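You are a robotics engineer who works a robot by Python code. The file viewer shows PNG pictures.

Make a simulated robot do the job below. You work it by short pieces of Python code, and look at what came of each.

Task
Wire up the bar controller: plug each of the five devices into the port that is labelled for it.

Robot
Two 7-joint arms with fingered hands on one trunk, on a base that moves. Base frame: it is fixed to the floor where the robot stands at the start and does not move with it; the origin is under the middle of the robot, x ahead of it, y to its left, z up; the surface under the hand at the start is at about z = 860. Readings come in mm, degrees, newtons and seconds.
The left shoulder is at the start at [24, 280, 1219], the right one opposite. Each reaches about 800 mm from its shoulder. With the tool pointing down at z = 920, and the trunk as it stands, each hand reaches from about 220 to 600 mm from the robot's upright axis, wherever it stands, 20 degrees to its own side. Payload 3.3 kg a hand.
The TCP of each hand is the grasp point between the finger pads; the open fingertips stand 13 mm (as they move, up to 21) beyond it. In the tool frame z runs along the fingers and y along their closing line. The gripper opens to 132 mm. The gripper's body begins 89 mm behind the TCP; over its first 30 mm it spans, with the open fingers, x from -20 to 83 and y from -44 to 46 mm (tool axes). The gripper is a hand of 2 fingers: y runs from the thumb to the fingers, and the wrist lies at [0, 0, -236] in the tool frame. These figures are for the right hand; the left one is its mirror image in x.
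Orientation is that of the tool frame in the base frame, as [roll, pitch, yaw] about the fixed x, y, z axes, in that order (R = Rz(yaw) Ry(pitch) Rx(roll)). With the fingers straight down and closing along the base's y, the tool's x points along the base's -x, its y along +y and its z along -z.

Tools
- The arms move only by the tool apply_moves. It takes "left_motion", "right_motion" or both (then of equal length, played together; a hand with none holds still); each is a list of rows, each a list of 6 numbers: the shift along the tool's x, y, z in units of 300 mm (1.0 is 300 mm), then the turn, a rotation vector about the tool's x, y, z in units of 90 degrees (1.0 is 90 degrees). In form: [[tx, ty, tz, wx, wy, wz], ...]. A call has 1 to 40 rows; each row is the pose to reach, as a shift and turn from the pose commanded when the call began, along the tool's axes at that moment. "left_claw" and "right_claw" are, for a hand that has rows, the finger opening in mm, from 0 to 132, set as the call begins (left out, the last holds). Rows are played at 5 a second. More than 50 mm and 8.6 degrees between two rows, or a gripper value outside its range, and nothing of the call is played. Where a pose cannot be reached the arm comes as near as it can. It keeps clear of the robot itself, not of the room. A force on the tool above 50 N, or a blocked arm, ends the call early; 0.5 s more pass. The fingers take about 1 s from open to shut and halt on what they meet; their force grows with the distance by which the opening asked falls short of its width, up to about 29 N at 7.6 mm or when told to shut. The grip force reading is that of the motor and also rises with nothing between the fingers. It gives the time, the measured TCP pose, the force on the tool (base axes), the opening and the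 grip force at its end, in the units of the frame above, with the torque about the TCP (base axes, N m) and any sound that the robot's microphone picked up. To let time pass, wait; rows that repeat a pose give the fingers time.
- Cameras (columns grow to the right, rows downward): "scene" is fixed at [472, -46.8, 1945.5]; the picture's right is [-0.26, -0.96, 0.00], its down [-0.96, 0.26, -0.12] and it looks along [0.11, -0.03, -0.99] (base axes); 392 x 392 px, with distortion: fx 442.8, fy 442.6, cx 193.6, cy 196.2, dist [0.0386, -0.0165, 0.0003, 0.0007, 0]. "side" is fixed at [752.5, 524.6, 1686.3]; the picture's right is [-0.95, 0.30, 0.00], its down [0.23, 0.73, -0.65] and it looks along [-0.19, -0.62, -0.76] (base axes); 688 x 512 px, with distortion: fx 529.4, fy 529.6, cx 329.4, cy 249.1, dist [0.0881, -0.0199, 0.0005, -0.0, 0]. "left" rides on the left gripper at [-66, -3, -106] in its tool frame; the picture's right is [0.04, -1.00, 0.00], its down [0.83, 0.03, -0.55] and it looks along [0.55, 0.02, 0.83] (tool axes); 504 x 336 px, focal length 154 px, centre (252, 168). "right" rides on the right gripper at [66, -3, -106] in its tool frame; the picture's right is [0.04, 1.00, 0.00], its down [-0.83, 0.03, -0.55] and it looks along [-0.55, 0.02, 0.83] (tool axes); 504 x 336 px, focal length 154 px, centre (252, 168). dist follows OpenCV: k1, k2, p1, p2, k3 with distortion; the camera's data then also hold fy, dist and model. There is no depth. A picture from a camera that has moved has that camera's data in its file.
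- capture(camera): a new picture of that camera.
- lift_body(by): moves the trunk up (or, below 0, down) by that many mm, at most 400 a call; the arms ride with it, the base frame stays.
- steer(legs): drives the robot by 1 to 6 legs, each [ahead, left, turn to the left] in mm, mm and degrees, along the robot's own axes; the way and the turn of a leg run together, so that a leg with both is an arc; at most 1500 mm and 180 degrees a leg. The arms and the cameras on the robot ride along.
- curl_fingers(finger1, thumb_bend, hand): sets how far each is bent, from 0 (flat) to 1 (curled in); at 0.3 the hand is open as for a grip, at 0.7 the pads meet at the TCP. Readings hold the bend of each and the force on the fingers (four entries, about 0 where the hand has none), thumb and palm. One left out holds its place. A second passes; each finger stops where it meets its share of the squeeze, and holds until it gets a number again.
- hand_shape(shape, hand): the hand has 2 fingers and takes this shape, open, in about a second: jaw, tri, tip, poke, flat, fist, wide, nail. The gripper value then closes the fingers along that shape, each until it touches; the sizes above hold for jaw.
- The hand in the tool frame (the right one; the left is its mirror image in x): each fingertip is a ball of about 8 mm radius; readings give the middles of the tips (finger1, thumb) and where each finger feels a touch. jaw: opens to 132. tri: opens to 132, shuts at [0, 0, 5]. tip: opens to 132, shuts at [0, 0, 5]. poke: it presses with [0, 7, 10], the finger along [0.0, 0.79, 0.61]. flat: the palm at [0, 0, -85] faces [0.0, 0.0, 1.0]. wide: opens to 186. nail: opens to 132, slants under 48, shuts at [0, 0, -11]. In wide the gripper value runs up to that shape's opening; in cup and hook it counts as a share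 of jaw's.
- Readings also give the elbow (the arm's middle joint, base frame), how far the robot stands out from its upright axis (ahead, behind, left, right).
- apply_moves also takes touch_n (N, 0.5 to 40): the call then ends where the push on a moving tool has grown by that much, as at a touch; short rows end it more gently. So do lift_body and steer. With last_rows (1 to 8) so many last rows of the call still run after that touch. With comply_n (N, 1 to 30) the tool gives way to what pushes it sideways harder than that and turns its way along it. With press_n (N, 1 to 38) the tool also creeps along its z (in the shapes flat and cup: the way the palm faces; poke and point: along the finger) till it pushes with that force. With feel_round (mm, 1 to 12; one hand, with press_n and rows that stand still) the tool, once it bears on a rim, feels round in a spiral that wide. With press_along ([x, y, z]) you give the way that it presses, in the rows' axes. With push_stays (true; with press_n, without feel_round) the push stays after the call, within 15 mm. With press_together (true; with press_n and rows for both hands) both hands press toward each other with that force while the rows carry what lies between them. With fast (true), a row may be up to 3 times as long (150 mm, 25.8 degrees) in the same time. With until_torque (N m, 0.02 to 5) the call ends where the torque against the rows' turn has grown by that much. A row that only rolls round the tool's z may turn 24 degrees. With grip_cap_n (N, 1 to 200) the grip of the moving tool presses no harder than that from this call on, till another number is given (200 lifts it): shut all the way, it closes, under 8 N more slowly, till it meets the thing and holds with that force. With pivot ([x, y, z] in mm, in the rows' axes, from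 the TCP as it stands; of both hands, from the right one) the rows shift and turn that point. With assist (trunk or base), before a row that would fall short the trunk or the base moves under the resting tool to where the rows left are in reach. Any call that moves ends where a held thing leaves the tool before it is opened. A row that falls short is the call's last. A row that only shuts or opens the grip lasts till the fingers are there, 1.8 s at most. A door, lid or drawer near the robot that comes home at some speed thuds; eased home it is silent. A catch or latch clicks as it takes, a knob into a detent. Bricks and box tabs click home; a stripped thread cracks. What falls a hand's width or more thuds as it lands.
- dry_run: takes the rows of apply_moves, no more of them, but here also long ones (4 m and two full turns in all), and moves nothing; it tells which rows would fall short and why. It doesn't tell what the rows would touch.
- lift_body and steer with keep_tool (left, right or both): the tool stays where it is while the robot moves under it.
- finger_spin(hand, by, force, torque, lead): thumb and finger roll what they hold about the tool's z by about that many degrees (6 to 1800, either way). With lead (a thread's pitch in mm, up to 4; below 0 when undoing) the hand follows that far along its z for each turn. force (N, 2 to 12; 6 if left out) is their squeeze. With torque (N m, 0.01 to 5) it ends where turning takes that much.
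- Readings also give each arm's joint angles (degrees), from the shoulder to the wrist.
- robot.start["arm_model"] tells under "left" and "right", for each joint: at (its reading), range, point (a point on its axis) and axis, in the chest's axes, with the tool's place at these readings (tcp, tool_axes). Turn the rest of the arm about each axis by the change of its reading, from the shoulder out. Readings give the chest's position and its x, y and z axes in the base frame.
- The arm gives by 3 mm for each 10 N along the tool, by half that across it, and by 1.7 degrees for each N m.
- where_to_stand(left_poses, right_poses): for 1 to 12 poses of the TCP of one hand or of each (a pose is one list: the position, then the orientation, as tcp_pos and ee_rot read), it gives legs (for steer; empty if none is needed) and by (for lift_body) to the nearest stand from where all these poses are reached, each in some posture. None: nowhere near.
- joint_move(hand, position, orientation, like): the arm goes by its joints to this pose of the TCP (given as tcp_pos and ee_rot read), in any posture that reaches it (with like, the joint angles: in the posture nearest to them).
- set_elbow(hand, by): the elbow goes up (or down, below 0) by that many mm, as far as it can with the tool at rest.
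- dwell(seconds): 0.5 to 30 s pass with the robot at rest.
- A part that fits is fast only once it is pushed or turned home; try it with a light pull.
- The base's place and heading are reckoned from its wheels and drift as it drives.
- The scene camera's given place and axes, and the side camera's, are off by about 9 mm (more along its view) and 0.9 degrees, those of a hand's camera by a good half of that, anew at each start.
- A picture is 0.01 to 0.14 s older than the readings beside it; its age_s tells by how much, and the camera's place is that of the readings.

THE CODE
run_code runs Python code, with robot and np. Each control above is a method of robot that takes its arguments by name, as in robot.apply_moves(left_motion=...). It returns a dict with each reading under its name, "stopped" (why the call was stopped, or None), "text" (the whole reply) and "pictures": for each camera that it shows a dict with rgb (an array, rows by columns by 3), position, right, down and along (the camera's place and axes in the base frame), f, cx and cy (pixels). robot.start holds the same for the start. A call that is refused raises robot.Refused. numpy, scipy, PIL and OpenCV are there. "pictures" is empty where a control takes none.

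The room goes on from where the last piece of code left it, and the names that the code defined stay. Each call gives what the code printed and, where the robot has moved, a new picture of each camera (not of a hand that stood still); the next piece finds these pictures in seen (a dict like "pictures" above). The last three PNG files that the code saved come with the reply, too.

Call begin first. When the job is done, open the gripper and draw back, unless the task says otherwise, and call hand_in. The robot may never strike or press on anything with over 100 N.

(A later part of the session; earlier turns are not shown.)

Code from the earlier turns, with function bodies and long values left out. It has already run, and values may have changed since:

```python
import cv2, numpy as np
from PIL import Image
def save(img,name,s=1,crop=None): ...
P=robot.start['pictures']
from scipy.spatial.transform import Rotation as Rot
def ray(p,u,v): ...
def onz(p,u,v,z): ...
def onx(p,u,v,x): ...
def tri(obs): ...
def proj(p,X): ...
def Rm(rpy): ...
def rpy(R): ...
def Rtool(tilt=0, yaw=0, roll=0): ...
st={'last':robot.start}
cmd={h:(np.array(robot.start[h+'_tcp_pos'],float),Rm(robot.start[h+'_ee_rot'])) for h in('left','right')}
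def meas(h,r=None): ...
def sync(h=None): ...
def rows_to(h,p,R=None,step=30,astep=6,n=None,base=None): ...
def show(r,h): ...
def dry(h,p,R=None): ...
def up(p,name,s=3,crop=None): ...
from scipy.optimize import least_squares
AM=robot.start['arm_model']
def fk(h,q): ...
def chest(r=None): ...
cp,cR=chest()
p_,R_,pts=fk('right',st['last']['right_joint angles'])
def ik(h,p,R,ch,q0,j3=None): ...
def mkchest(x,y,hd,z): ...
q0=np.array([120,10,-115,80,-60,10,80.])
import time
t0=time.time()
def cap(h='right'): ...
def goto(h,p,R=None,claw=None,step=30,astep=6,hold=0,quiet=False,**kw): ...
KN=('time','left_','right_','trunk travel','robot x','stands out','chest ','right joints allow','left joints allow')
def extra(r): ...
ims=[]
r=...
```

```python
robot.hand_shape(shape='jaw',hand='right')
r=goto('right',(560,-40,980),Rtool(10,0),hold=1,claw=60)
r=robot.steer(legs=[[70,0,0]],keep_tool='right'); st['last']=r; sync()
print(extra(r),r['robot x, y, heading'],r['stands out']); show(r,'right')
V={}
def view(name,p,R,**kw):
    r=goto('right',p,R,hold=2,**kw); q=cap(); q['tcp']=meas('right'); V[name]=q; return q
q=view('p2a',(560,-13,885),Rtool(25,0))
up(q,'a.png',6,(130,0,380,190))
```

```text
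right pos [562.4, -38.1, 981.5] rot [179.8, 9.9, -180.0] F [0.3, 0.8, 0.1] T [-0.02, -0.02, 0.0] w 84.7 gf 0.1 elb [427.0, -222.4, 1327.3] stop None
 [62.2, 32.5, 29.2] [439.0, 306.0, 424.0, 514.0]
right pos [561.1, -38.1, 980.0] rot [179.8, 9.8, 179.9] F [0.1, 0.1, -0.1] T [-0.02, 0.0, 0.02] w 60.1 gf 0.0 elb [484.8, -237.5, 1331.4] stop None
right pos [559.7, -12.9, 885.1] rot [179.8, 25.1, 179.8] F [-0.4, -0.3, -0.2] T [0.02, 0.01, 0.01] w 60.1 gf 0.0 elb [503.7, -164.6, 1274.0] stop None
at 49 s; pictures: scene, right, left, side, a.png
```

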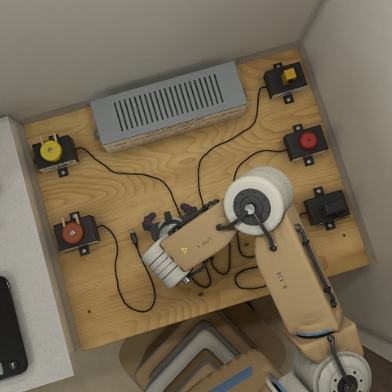

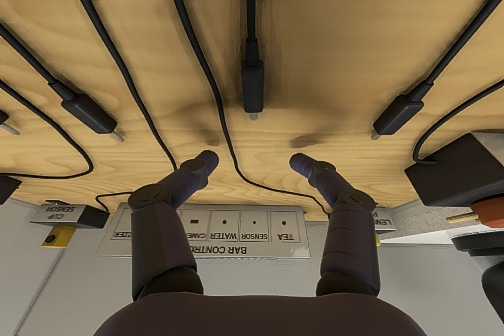

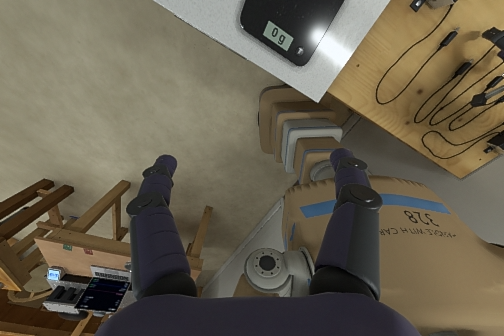

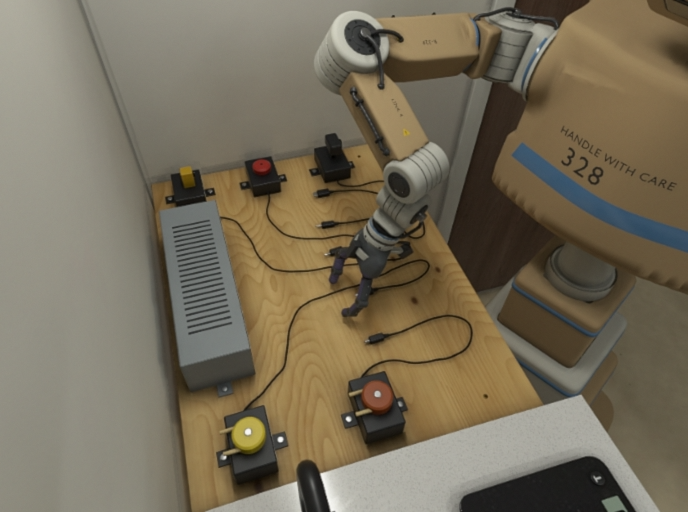

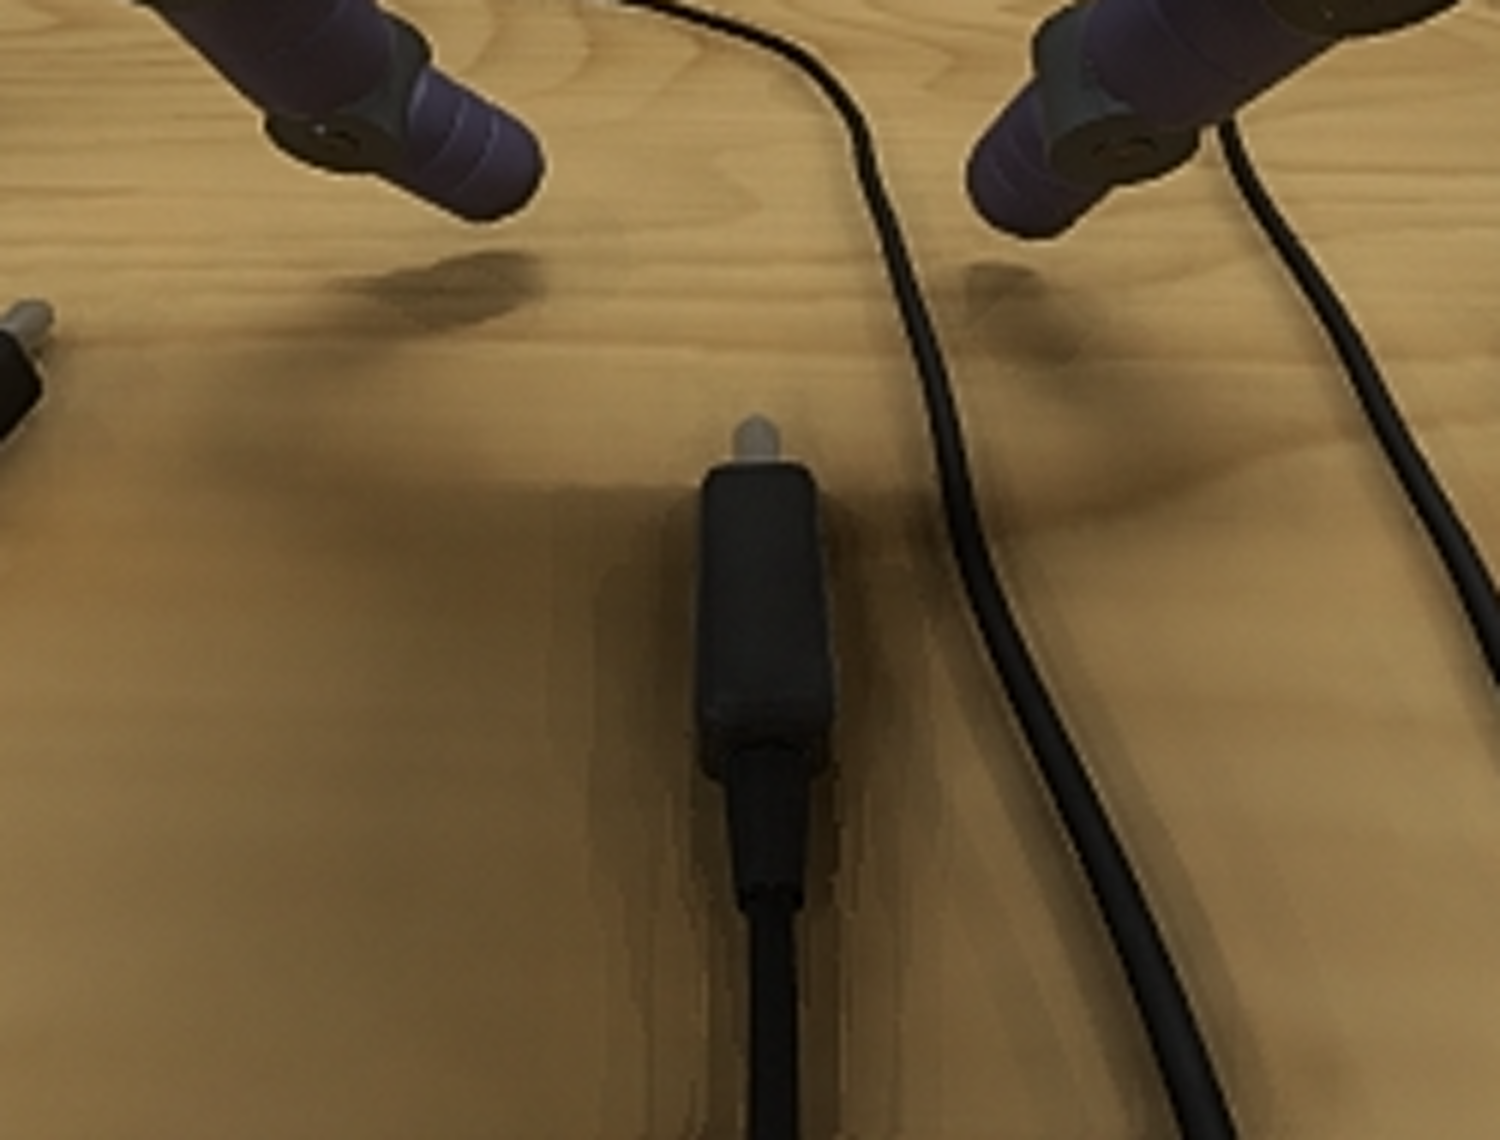

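```python
plan=[('c1',(620,-20,930),Rtool(25,0)),('c2',(700,20,915),Rtool(25,0)),('c3',(700,-70,915),Rtool(35,0)),('c4',(690,-70,930),Rtool(10,20)),('c5',(690,-90,930),Rtool(20,-20)),
('c6',(700,-180,915),Rtool(25,0)),('c7',(660,-120,960),Rtool(15,0,12)),('c8',(660,-60,930),Rtool(30,0,-15))]
goto('right',(570,-13,930),Rtool(25,0),claw=12,quiet=True)
for n,p,R in plan:
    t=dry('right',p,R)
    if 'every row' not in t: print(n,t); continue
    view(n,p,R)
ims=[V[n]['rgb'][::-1,::-1] for n,_,_ in plan if n in V]
while len(ims)<9: ims.append(ims[0]*0)
save(np.vstack([np.hstack(ims[i:i+3]) for i in(0,3,6)]),'a.png',1.25)
```

```text
right pos [618.3, -20.9, 931.3] rot [179.9, 25.0, 179.8] F [-0.5, 0.5, 0.9] T [0.02, 0.01, 0.02] w 11.6 gf 0.2 elb [500.3, -200.3, 1296.2] stop None
right pos [699.3, 19.5, 917.0] rot [179.9, 25.0, 179.8] F [0.0, 0.5, -0.2] T [0.0, 0.01, -0.02] w 11.7 gf 0.1 elb [501.5, -160.4, 1268.5] stop None
right pos [702.2, -69.5, 917.0] rot [179.9, 35.2, 180.0] F [-0.1, -0.4, -0.4] T [-0.02, 0.02, -0.01] w 11.7 gf 0.1 elb [502.0, -253.0, 1261.3] stop None
right pos [690.0, -69.8, 931.4] rot [179.7, 10.1, -160.0] F [-0.3, 0.3, -0.4] T [-0.03, 0.01, 0.01] w 11.7 gf 0.1 elb [500.6, -240.8, 1278.3] stop None
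right pos [689.1, -89.0, 931.5] rot [179.8, 20.1, 160.0] F [0.6, -0.7, -0.2] T [0.01, 0.03, 0.03] w 11.7 gf 0.1 elb [506.0, -224.2, 1272.3] stop None
right pos [700.0, -178.8, 915.3] rot [-179.8, 25.1, -179.7] F [0.1, 0.4, 0.4] T [-0.02, -0.01, -0.02] w 11.7 gf 0.0 elb [470.8, -342.5, 1254.2] stop None
right pos [662.3, -121.1, 959.2] rot [167.6, 14.8, 177.1] F [0.4, 0.4, -0.7] T [-0.01, -0.02, 0.02] w 11.7 gf 0.1 elb [464.1, -346.7, 1267.3] stop None
right pos [660.9, -60.0, 930.7] rot [-162.6, 28.8, -171.4] F [0.1, 0.0, -0.3] T [0.01, 0.01, 0.05] w 11.7 gf 0.1 elb [498.7, -164.1, 1288.9] stop None
at 62 s; pictures: scene, right, side, a.png
```

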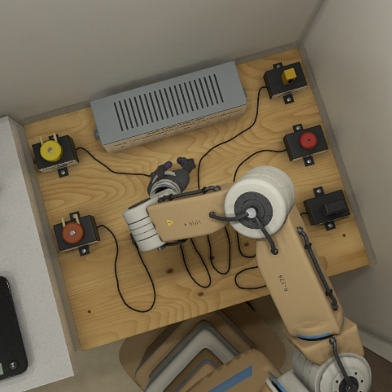

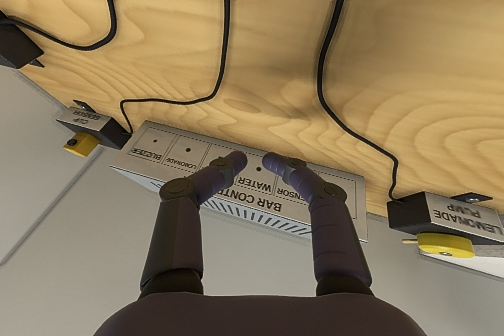

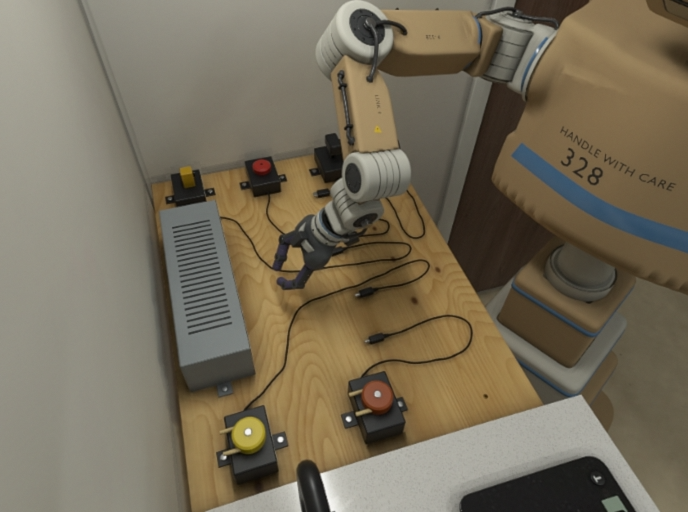

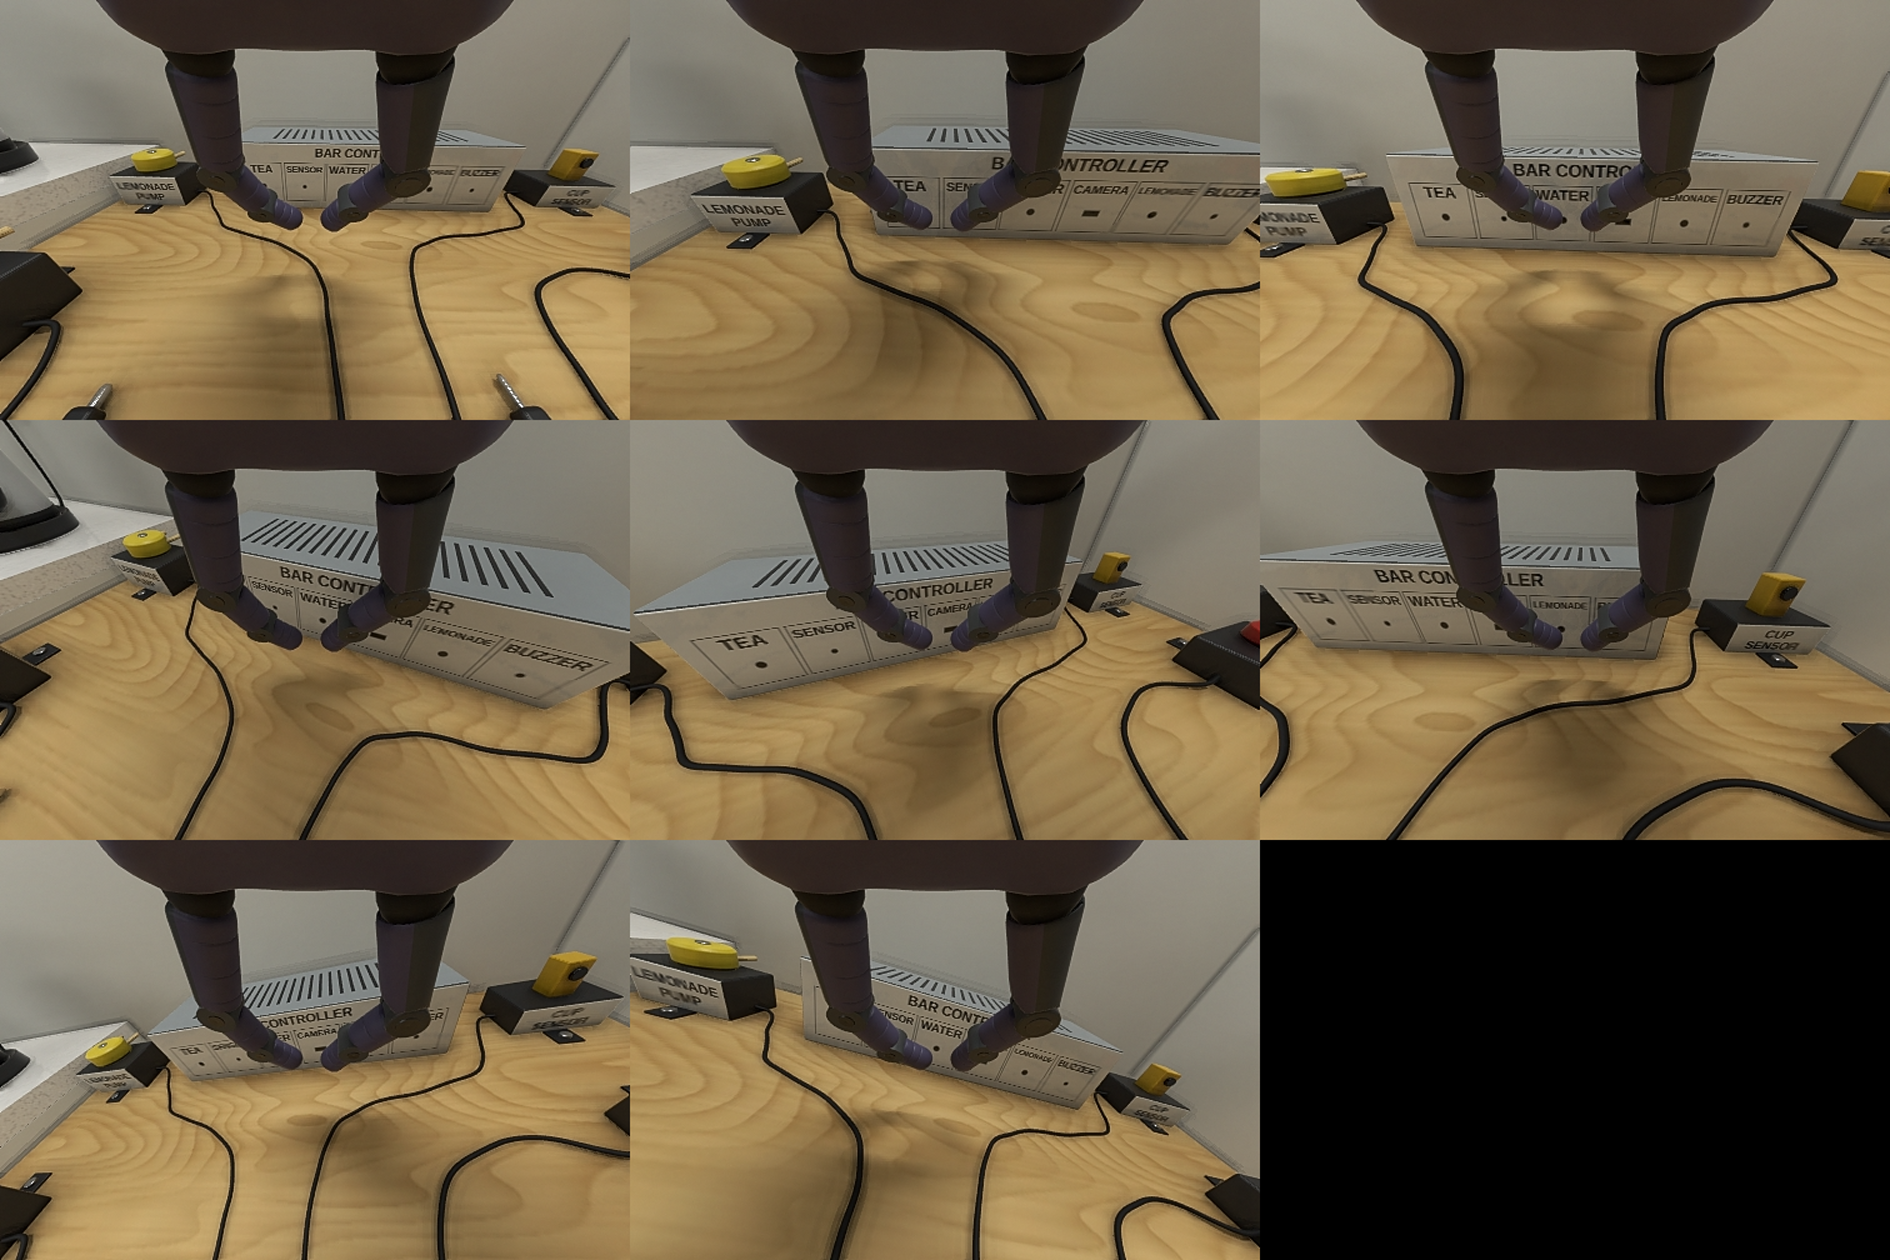

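```python
def blob(img,u,v,r=5):
    g=img.astype(float).mean(2)
    for it in range(3):
        x0,y0=int(round(u)),int(round(v))
        w=g[y0-r:y0+r+1,x0-r:x0+r+1]
        bg=np.percentile(w,65); d=np.clip(bg-w-0.25*(bg-w.min()),0,None)
        n,lab=cv2.connectedComponents((d>0).astype(np.uint8))
        yy,xx=np.mgrid[-r:r+1,-r:r+1]
        k=lab.flat[np.argmax(d*np.exp(-(xx**2+yy**2)/18))]
        d=d*(lab==k)
        u,v=x0+(d*xx).sum()/d.sum(),y0+(d*yy).sum()/d.sum()
    return u,v
M={'c1':{1:(304,187),4:(429,189),5:(479,190)},'c2':{2:(1030,212),3:(1090,213),4:(1152,215),5:(1213,216)},'c3':{0:(1445,217),5:(1746,225)},
'c4':{2:(322,621),4:(442,654),5:(520,675)},'c5':{0:(761,664),1:(834,651)},'c6':{0:(1330,621),1:(1386,623),2:(1444,625)},'c7':{0:(196,1064),5:(415,1036)},'c8':{2:(936,1048),4:(1024,1072),5:(1066,1083)}}
obs=[]
for n,d in M.items():
    for k,(X,Y) in d.items():
        u=503-((X/1.25)%504); v=335-((Y/1.25)%336)
        uu,vv=blob(V[n]['rgb'],u,v,7 if k==3 else 5); obs.append((n,k,uu,vv))
V['p2a_']=V['p2a']
for k,(u,v) in {0:(285,223),1:(254,222),2:(224,221)}.items():
    obs.append(('p2a',k)+blob(V['p2a']['rgb'],u,v,4))
def corr(p,c):
    Rc=np.array([p['right'],p['down'],p['along']]).T
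    U,_,Wt=np.linalg.svd(Rc); Rc=U@Wt
    R2=Rc@Rot.from_rotvec(np.radians(c[3:6])).as_matrix()
    q=dict(p); q['position']=np.array(p['position'])+Rc@c[:3]; q['right'],q['down'],q['along']=R2.T
    return q
def ports_of(x): return [np.array([x[0]+x[4]*(k-2.5),x[1]-x[3]*(k-2.5),x[2]+x[5]*(k-2.5)]) for k in range(6)]
def res(x):
    Pp=ports_of(x[6:]); o=[]
    for n,k,u,v in obs: o+=list(proj(corr(V[n],x[:6]),Pp[k])-[u+.5,v+.5])
    return np.r_[o,x[:3]/5*0.4,x[3:6]/0.5*0.4]
s=least_squares(res,np.r_[np.zeros(6),750,-77,895,54,0,0])
np.set_printoptions(precision=2,suppress=True)
print(s.x, np.sqrt(np.mean(s.fun[:-6]**2)))
print(np.sqrt(np.diag(np.linalg.inv(s.jac.T@s.jac)))*0.4)
for o,e in zip(obs,s.fun[:-6].reshape(-1,2)): print(o[:2],e)
CAL=s.x[:6].copy(); PORT=ports_of(s.x[6:]); print(PORT)
```

```text
[ -6.12   2.27  -4.4    0.49   0.13   0.05 741.93 -89.84 894.76  54.41
   0.33   0.31] 0.4336329285022913
[0.95 0.82 0.67 0.14 0.14 0.09 0.47 0.65 0.77 0.13 0.17 0.16]
('c1', 1) [-0.14  0.02]
('c1', 4) [-0.26  0.27]
('c1', 5) [-0.12  0.33]
('c2', 2) [ 0.55 -0.09]
('c2', 3) [ 0.34 -0.04]
('c2', 4) [0.   0.08]
('c2', 5) [-0.14  0.15]
('c3', 0) [-0.29 -0.79]
('c3', 5) [ 1.06 -0.51]
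('c4', 2) [0.74 0.43]
('c4', 4) [0.1  0.43]
('c4', 5) [-0.32  0.51]
('c5', 0) [-0.49  0.29]
('c5', 1) [-0.24  0.46]
('c6', 0) [ 0.66 -0.09]
('c6', 1) [ 0.34 -0.03]
('c6', 2) [0.15 0.09]
('c7', 0) [-0.08  0.59]
('c7', 5) [-0.78 -1.47]
('c8', 2) [-0.34 -0.33]
('c8', 4) [-0.57 -0.23]
('c8', 5) [-0.52 -0.12]
('p2a', 0) [-0.01 -0.13]
('p2a', 1) [-0.07 -0.06]
('p2a', 2) [-0.21 -0.05]
[array([741.11,  46.19, 893.99]), array([741.44,  -8.23, 894.3 ]), array([741.76, -62.64, 894.61]), array([ 742.09, -117.05,  894.92]), array([ 742.42, -171.46,  895.23]), array([ 742.75, -225.88,  895.54])]
at 62 s; pictures: none, as the robot has not moved
```

```python
def C(p): return corr(p,CAL)
def capc():
    q=C(cap()); q['tcp']=meas('right'); return q
q=C(V['c8']); p0,R0=q['tcp']
for t in ([-0.7,13.9,5.1],[-0.3,-13.9,5.3]): print(proj(q,p0+R0@t),proj(V['c8'],p0+R0@t))
def mark(q,pts,name,s=6,crop=(170,90,334,230),gain=1.0):
    x0,y0,x1,y1=crop
    im=np.clip((q['rgb'][y0:y1,x0:x1]/255.)**(1/gain)*255,0,255).astype(np.uint8)
    im=cv2.resize(im,None,fx=s,fy=s,interpolation=cv2.INTER_CUBIC)
    for X in pts:
        u,v=proj(q,X); cv2.circle(im,(int(round((u-x0)*s-.5)),int(round((v-y0)*s-.5))),2,(0,255,0),-1)
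    im=np.ascontiguousarray(im[::-1,::-1])
    if name: Image.fromarray(im).save(name)
    return im
def px(X,Y,s=6,crop=(170,90,334,230)): return crop[2]-X/s, crop[3]-Y/s
tips=st['last']['right_fingertips']
mark(q,[p0+R0@t for t in tips]+PORT,'a.png',gain=1.5)
goto('right',(580,30,930),Rtool(20,0),quiet=True)
robot.hand_shape(shape='nail',hand='right')
q=C(view('p1a',(545,76,905),Rtool(20,0),claw=30))
mark(q,[],'b.png',gain=1.5)
```

```text
[273.1  161.26] [266.93 162.38]
[241.21 159.62] [233.89 160.67]
right pos [544.8, 77.8, 906.2] rot [-179.7, 20.1, -180.0] F [0.2, 0.8, -0.7] T [-0.02, -0.02, -0.02] w 54.0 gf 0.0 elb [486.4, -99.7, 1281.4] stop None
at 66 s; pictures: scene, right, side, a.png, b.png
```

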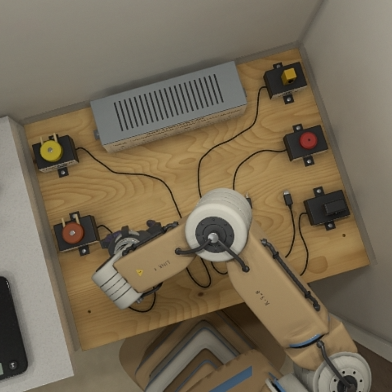

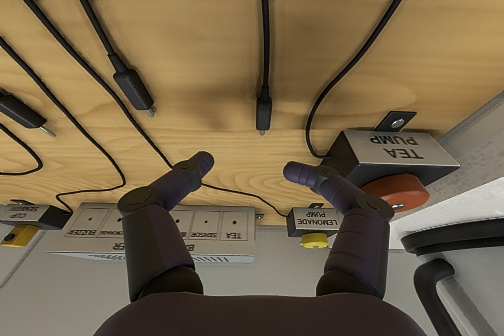

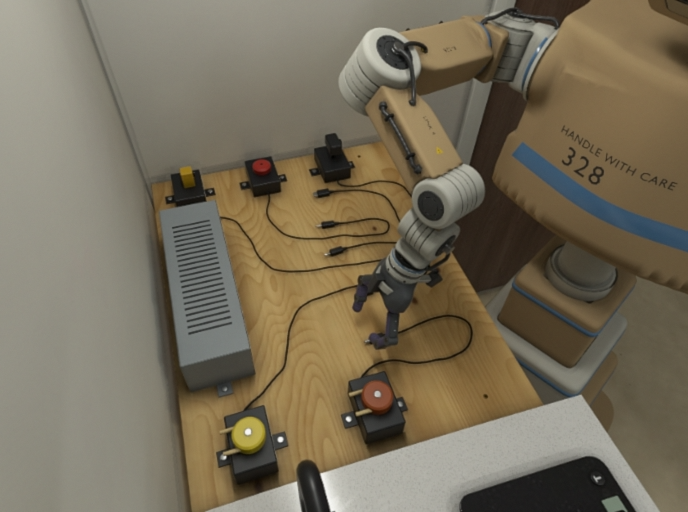

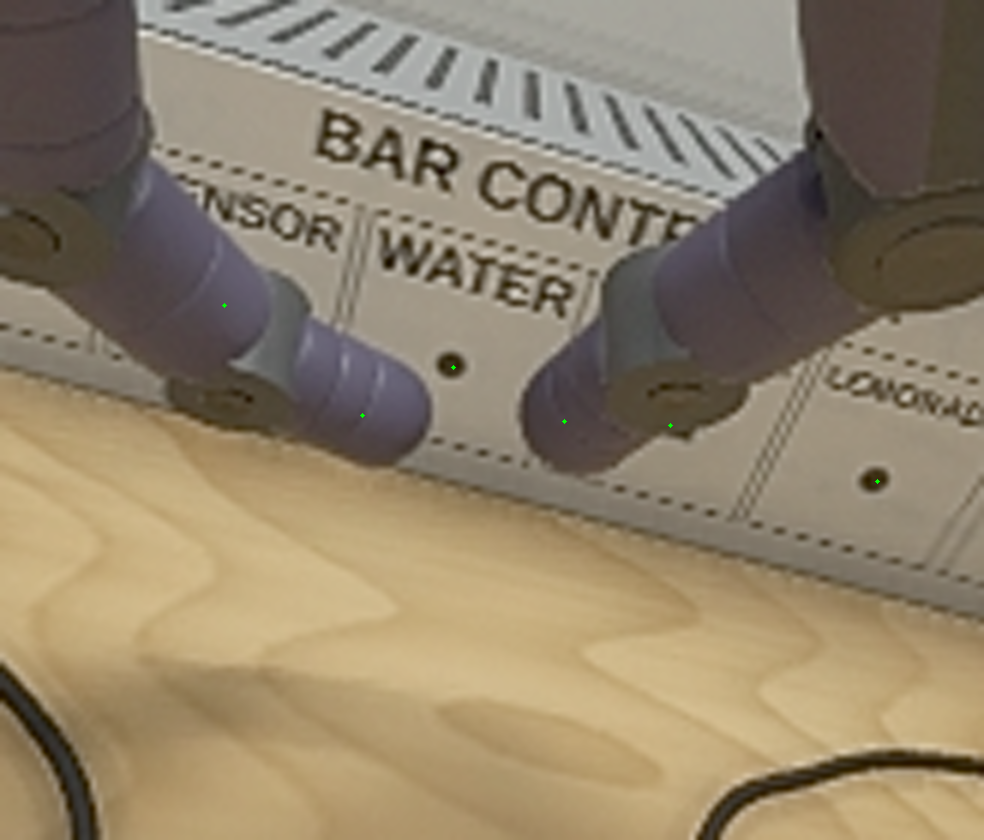

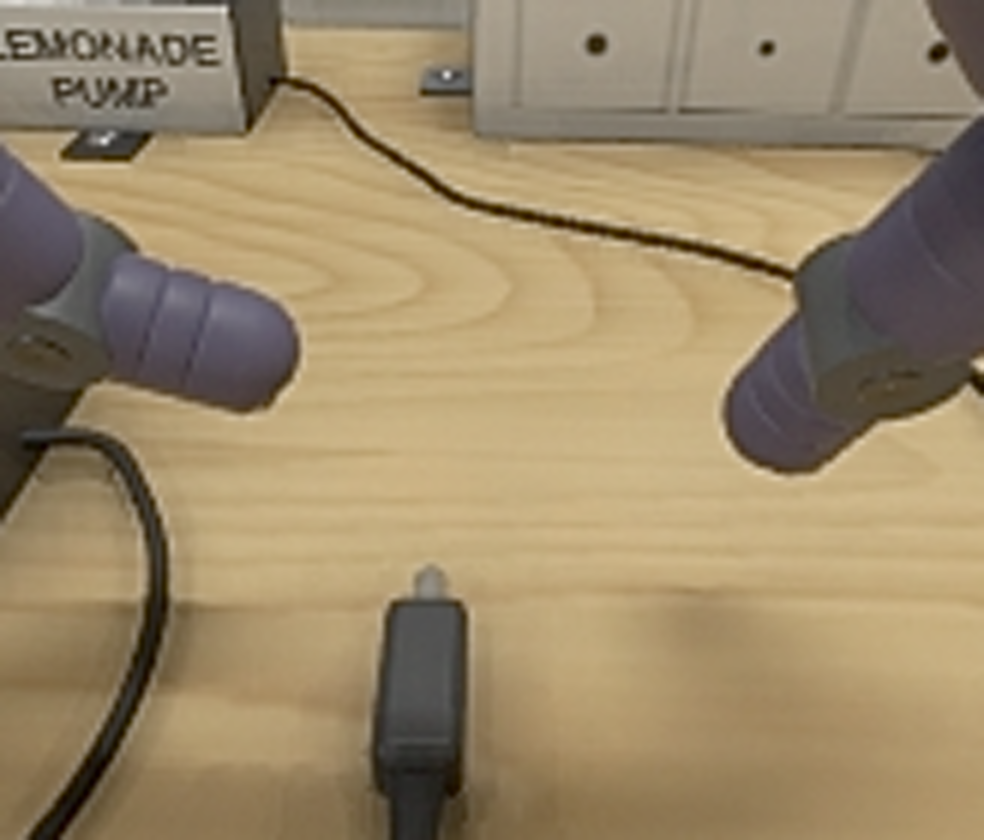

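```python
tipobs=[(np.array(tips[0]),px(377,410)),(np.array(tips[1]),px(575,419))]
def res2(x):
    o=list(res(x)); q=corr(V['c8'],x[:6]); p0,R0=q['tcp']
    for t,uv in tipobs: o+=list(2*(proj(q,p0+R0@t)-uv))
    return np.array(o)
s2=least_squares(res2,s.x); print(s2.x,np.sqrt(np.mean(s2.fun[:-10]**2)),s2.fun[-4:]/2)
CAL=s2.x[:6].copy(); PORT=ports_of(s2.x[6:]); print(PORT)
r=robot.dwell(seconds=1); st['last']=r; print(r['right_grip_width'],r['right_fingertips'])
qa=capc(); p0,R0=qa['tcp']
a=mark(qa,[p0+R0@t for t in r['right_fingertips']]+PORT,None,gain=1.5)
qb=C(view('p1b',(575,45,905),Rtool(10,0)))
mark(qa,[p0+R0@t for t in r['right_fingertips']]+PORT,'a.png',gain=1.5,crop=(190,70,334,200),s=8)
mark(qb,[],'b.png',gain=1.5,crop=(230,10,374,140),s=8)
```

```text
[ -3.96   1.74  -5.03   0.47  -0.04  -0.02 741.26 -88.5  894.6   54.53
   0.21   0.43] 0.464950111180184 [ 0.31 -0.23 -0.2   0.16]
[array([740.74,  47.82, 893.53]), array([740.94,  -6.71, 893.96]), array([741.15, -61.24, 894.39]), array([ 741.36, -115.77,  894.82]), array([ 741.57, -170.3 ,  895.25]), array([ 741.78, -224.83,  895.68])]
31.9 [[-0.4, 23.5, -11.4], [-0.4, -23.5, -10.8]]
right pos [576.3, 45.7, 906.4] rot [180.0, 10.1, -179.9] F [0.3, 0.3, 0.3] T [-0.01, 0.0, 0.0] w 31.6 gf 0.1 elb [496.0, -146.4, 1276.8] stop None
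at 69 s; pictures: scene, right, side, a.png, b.png
```

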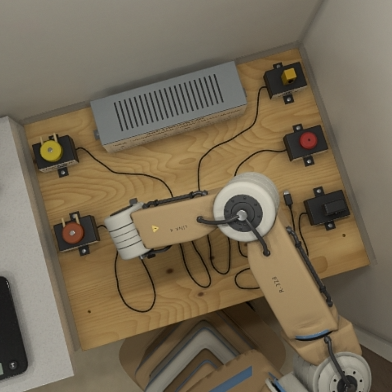

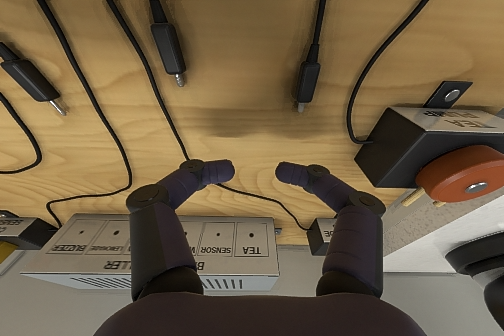

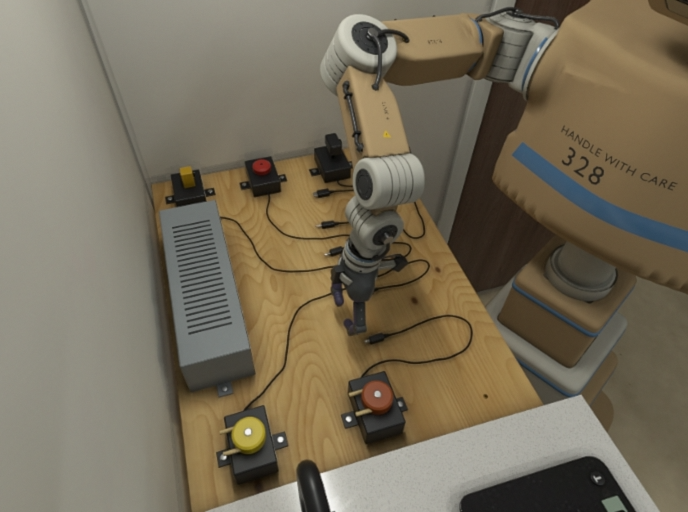

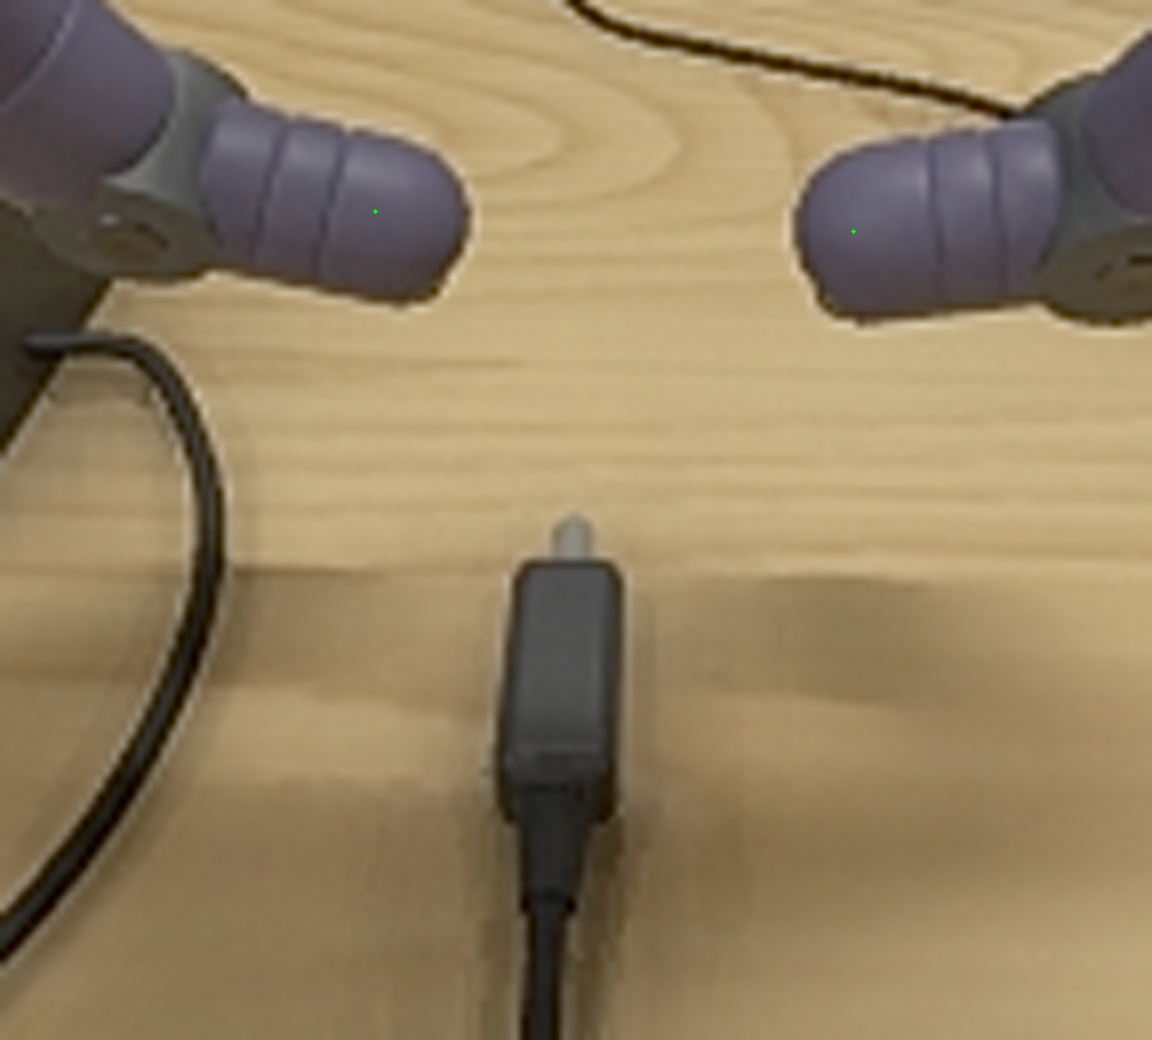

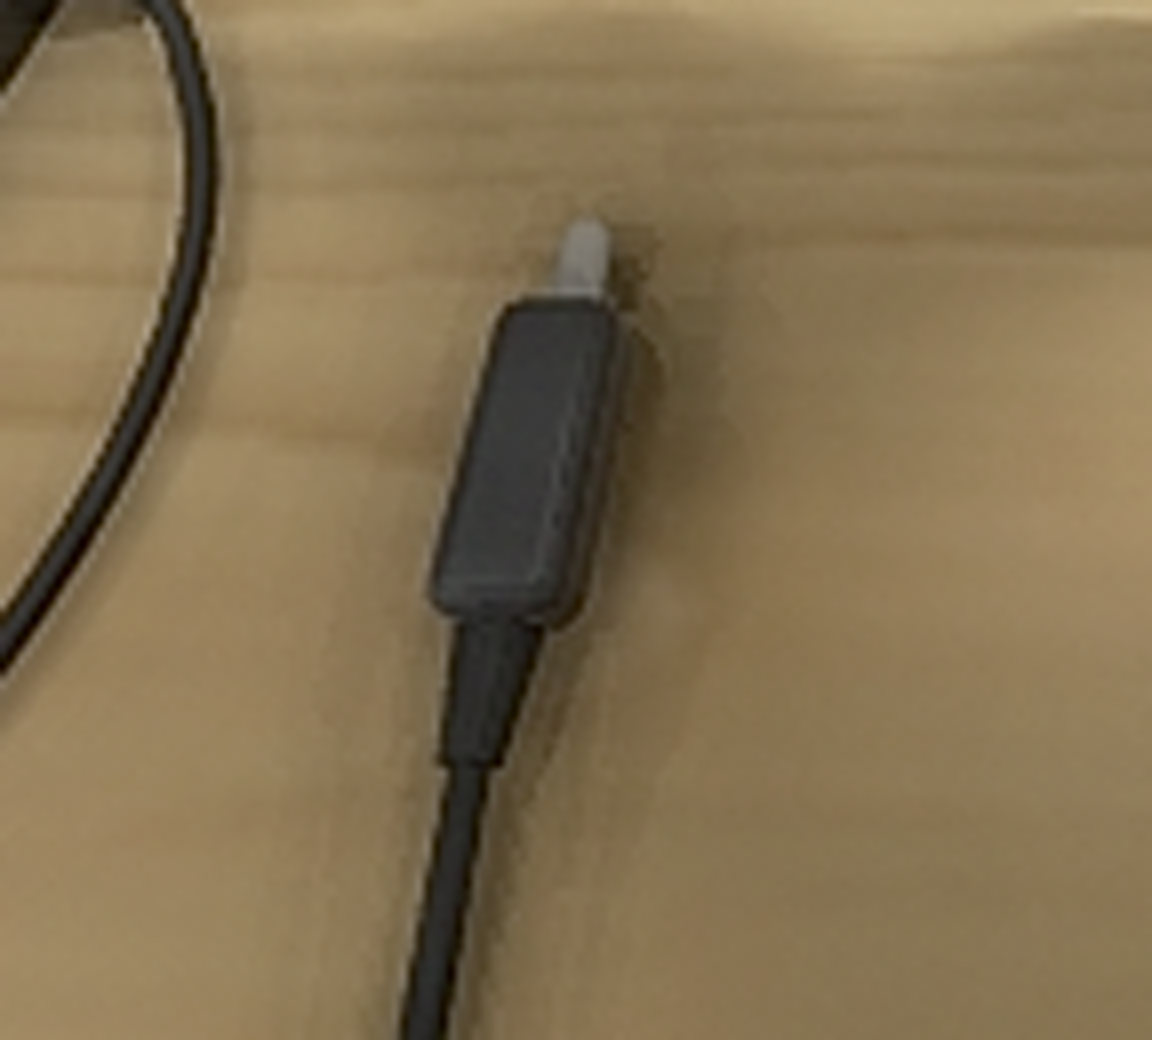

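```python
ca,cb=(190,70,334,200),(230,10,374,140)
F={'tip':((574,516),(590,218)),'boot end':((547,905),(471,765)),'top front L':((525,563),(512,303)),'top front R':((612,563),(600,303)),'top rear L':((510,750),(440,585)),'top rear R':((602,752),(545,585))}
for k,(a,b) in F.items(): print(k,tri([(qa,*px(*a,8,ca)),(qb,*px(*b,8,cb))]))
```

```text
tip (array([543.36,  82.66, 871.25]), [0.09274177533383125, 0.09274177533373941])
boot end (array([496.59,  80.66, 871.98]), [0.31478141909553214, 0.31478141909552326])
top front L (array([532.68,  87.09, 875.17]), [0.17534706536701222, 0.17534706536697556])
top front R (array([532.44,  77.49, 876.44]), [0.1511604236387071, 0.15116042363853563])
top rear L (array([508.06,  85.28, 877.94]), [0.2828372127331909, 0.2828372127331467])
top rear R (array([508.55,  76.46, 877.46]), [0.34920584609152816, 0.34920584609154176])
at 69 s; pictures: none, as the robot has not moved
```

```python
TIP=np.array([0,0,5.])
def gpos(G,R): return np.array(G,float)-R@TIP
goto('right',(530,78,925),Rtool(15,2.5),quiet=True)
robot.hand_shape(shape='jaw',hand='right')
goto('right',cmd['right'][0],claw=28,hold=7,quiet=True)
R=Rtool(15,2.5)
r=goto('right',gpos((517.5,81.5,890),R),R,hold=2)
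print(r['right_fingertips'])
q=capc(); p0,R0=q['tcp']
mark(q,[p0+R0@t for t in r['right_fingertips']]+[(543.4,82.7,871.3),(496.6,80.7,872)],'a.png',gain=1.5,crop=(190,90,320,200),s=8)
```

```text
right pos [517.1, 80.6, 897.6] rot [-179.9, 15.2, -177.2] F [-0.1, -0.9, -0.4] T [0.02, -0.01, 0.01] w 28.2 gf 0.1 elb [484.1, -100.9, 1275.3] stop None
[[-0.4, 21.7, 5.3], [-0.8, -22.4, 4.4]]
at 75 s; pictures: scene, right, side, a.png
```

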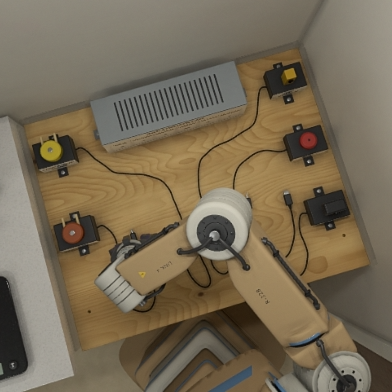

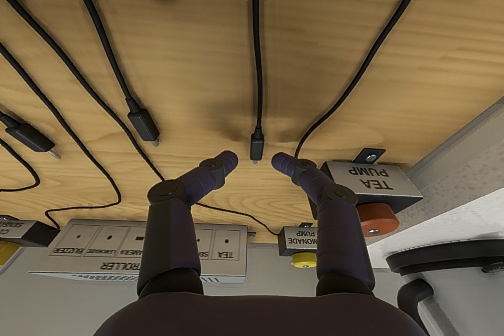

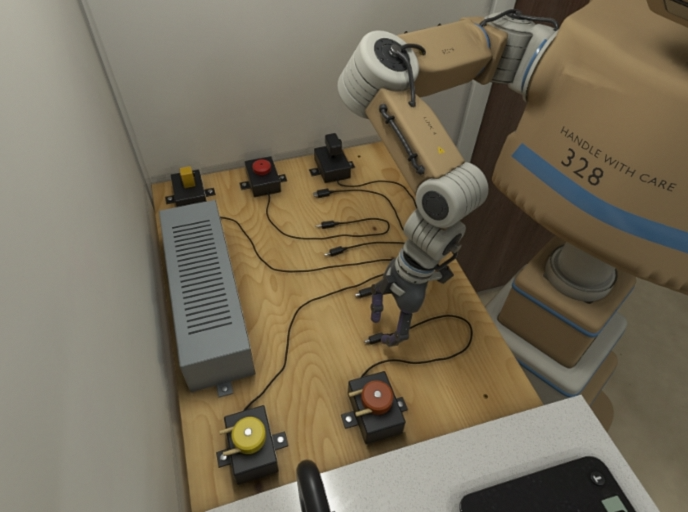

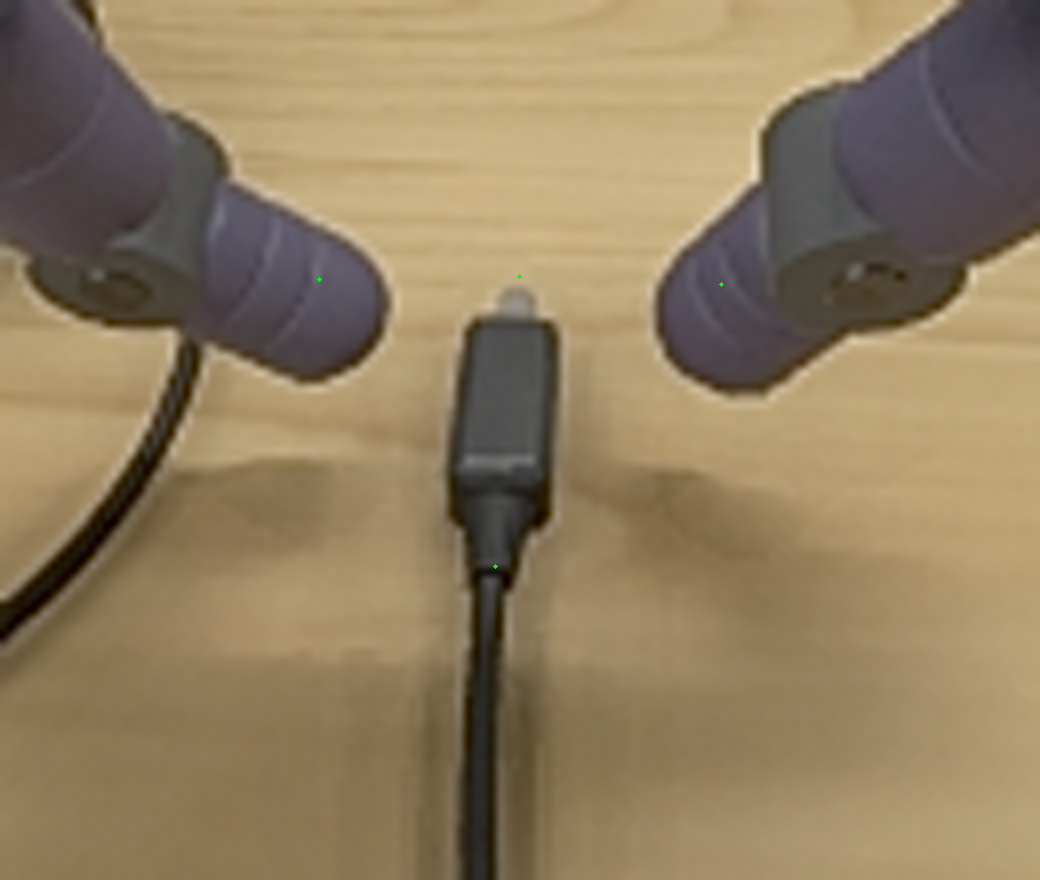

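```python
rr=robot.capture(camera='right'); print(rr.keys(), rr['text'])
r=robot.dwell(seconds=0.5); st['last']=r; show(r,'right')
pr=cap(); p0,R0=meas('right')
Rc=np.array([pr['right'],pr['down'],pr['along']]).T
print(R0.T@(pr['position']-p0)); print(np.round(R0.T@Rc*1000))
pr0=P['right']; p00,R00=meas('right',robot.start); Rc0=np.array([pr0['right'],pr0['down'],pr0['along']]).T
print(R00.T@(pr0['position']-p00)); print(np.round(R00.T@Rc0*1000))
for n,v in V.items():
    Rc=np.array([v['right'],v['down'],v['along']]).T; a,B=v['tcp']; print(n,B.T@(v['position']-a))
```

```text
dict_keys(['stopped', 'text', 'taken', 'pictures']) taken
right pos [517.0, 80.7, 897.6] rot [-179.9, 15.2, -177.2] F [0.0, -1.0, -0.2] T [-0.03, -0.02, 0.01] w 28.2 gf 0.0 elb [485.4, -101.2, 1277.7] stop None
[  69.04   -1.59 -104.35]
[[  36. -833. -552.]
 [ 999.   30.   21.]
 [  -0. -553.  833.]]
[  67.2    -1.22 -105.3 ]
[[  41. -832. -554.]
 [ 999.   34.   23.]
 [  -0. -554.  832.]]
p2a [  66.83   -2.8  -106.74]
c1 [  67.57   -1.09 -105.66]
c2 [  67.23   -2.88 -104.73]
c3 [  67.1    -1.71 -106.81]
c4 [  67.87   -3.39 -104.14]
c5 [  66.24   -1.18 -104.43]
c6 [  65.93   -3.12 -105.63]
c7 [  68.34   -1.74 -106.24]
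c8 [  66.27   -1.36 -105.32]
p2a_ [  66.83   -2.8  -106.74]
p1a [  67.05   -2.95 -105.13]
p1b [  68.38   -2.65 -105.42]
at 75 s; pictures: scene, side
```

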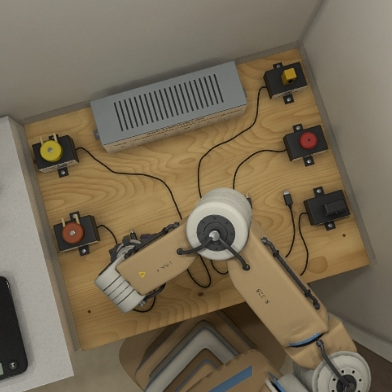

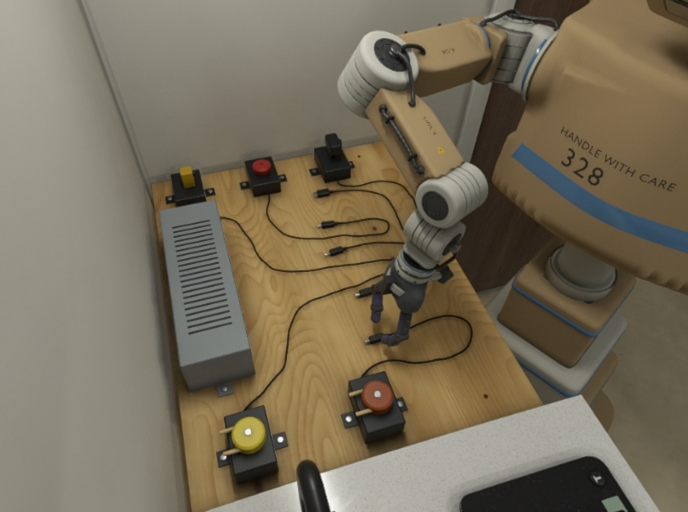

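```python
Ms=[V[n]['tcp'][1].T@np.array([V[n]['right'],V[n]['down'],V[n]['along']]).T for n in V]
MM=Rot.from_matrix(np.array(Ms)).mean().as_matrix(); MO=np.array([66.6,-2.6,-105.7])
def toolpose(p):
    Rc=Rot.from_matrix(np.array([p['right'],p['down'],p['along']]).T).as_matrix(); R=Rc@MM.T
    return np.array(p['position'])-R@MO,R
for n in V: V[n]['tcp']=toolpose(V[n])
pr['tcp']=toolpose(pr); print(pr['tcp'][0],rpy(pr['tcp'][1]),cmd['right'][0])
ca3=(190,90,320,200)
tipobs=[(np.array([0,13.9,5]),px(377,410)),(np.array([0,-13.9,5]),px(575,419)),(np.array([0,22.1,5]),px(312,305,8,ca3)),(np.array([0,-22.1,5]),px(735,315,8,ca3))]
def res2(x):
    o=list(res(x)); q=corr(V['c8'],x[:6]); p0,R0=q['tcp']
    for t,uv in tipobs: o+=list(1.0*(proj(q,p0+R0@t)-uv))
    return np.array(o)
s2=least_squares(res2,s.x); print(s2.x,np.sqrt(np.mean(s2.fun[:-14]**2)),s2.fun[-8:])
CAL=s2.x[:6].copy(); PORT=ports_of(s2.x[6:]); print(PORT)
def capc():
    p=cap(); p['tcp']=toolpose(p); return C(p)
qa,qb,qc=C(V['p1a']),C(V['p1b']),C(pr)
for k,(a,b) in F.items(): print(k,tri([(qa,*px(*a,8,ca)),(qb,*px(*b,8,cb))]))
print(tri([(qa,*px(547,905,8,ca)),(qb,*px(471,765,8,cb)),(qc,*px(492,583,8,ca3))]))
print(tri([(qa,*px(574,516,8,ca)),(qb,*px(590,218,8,cb)),(qc,*px(517,287,8,ca3))]))
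```

```text
[514.98  81.47 895.67] [ 179.97   15.2  -177.43] [516.21  81.44 894.83]
[ -1.93   1.55  -3.35   0.51  -0.25   0.01 742.12 -87.24 893.57  54.37
  -0.09   0.52] 0.5230078857682638 [-0.22 -0.07  0.6   0.31 -0.61  0.05  1.11 -0.48]
[array([742.34,  48.68, 892.28]), array([742.25,  -5.69, 892.8 ]), array([742.17, -60.06, 893.31]), array([ 742.08, -114.42,  893.83]), array([ 741.99, -168.79,  894.34]), array([ 741.9 , -223.15,  894.86])]
tip (array([544.32,  84.26, 869.94]), [0.14236605439917613, 0.142366054399313])
boot end (array([497.61,  82.42, 870.55]), [0.3521033245751988, 0.3521033245753279])
top front L (array([533.68,  88.73, 873.84]), [0.22700608867202712, 0.22700608867189548])
top front R (array([533.4 ,  79.13, 875.13]), [0.10709753210140781, 0.10709753210140999])
top rear L (array([509.09,  87.01, 876.55]), [0.32795578925781355, 0.32795578925780106])
top rear R (array([509.55,  78.19, 876.09]), [0.38651585255176685, 0.38651585255167104])
(array([497.85,  82.85, 868.32]), [0.9266812596831688, 0.280861371671394, 0.6705022409305034])
(array([545.17,  84.67, 868.01]), [0.7259868166450448, 0.15442542189050137, 0.6048467548439991])
at 75 s; pictures: none, as the robot has not moved
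```

```python
def moveby(d,dR=None,**kw):
    p,R=cmd['right']
    return goto('right',p+np.array(d,float),R if dR is None else dR@R,**kw)
def grip_now(q=None):
    q=q or capc(); p,R=q['tcp']; return p+R@TIP
G=grip_now(); print(G)
moveby([519-G[0],83.3-G[1],880-G[2]],claw=24,hold=2)
print(grip_now())
r=moveby([0,0,-16],step=1.0,touch_n=2.5)
print(grip_now(), r['right_finger forces'],r['right_fingertips'])
q=capc(); mark(q,[grip_now(q)],'a.png',gain=1.5,crop=ca3,s=8)
```

```text
[516.29  81.53 890.84]
right pos [520.1, 84.0, 887.2] rot [-179.9, 15.2, -177.2] F [1.3, 0.0, 0.1] T [0.0, 0.03, 0.02] w 25.0 gf 0.0 elb [486.2, -97.2, 1269.3] stop None
[520.06  83.61 880.82]
>> stopped in row 13 (right hand): the force on the tool changed by as much as was asked; the commanded pose now lies on the row's line, as far along as the tool got
!! stopped/err stopped in row 13 (right hand): the force on the tool changed by as much as was asked; the commanded pose now lies on the row's line, as far along as the tool got 6.6
right pos [519.7, 84.0, 874.5] rot [-179.9, 15.2, -177.2] F [0.1, 0.8, 2.8] T [-0.02, -0.01, -0.04] w 24.0 gf 0.1 elb [488.2, -94.0, 1260.8] stop stopped in row 13 (right hand): the force on the tool changed by as much as was asked; the commanded pose now lies on the row's line, as far along as the tool got
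[519.83  85.23 869.98] [0.1, 0.0, 0.1, 0.0, 2.0, 0.0] [[-0.2, 20.0, 4.8], [0.0, -20.3, 5.3]]
at 79 s; pictures: scene, right, side, a.png
```

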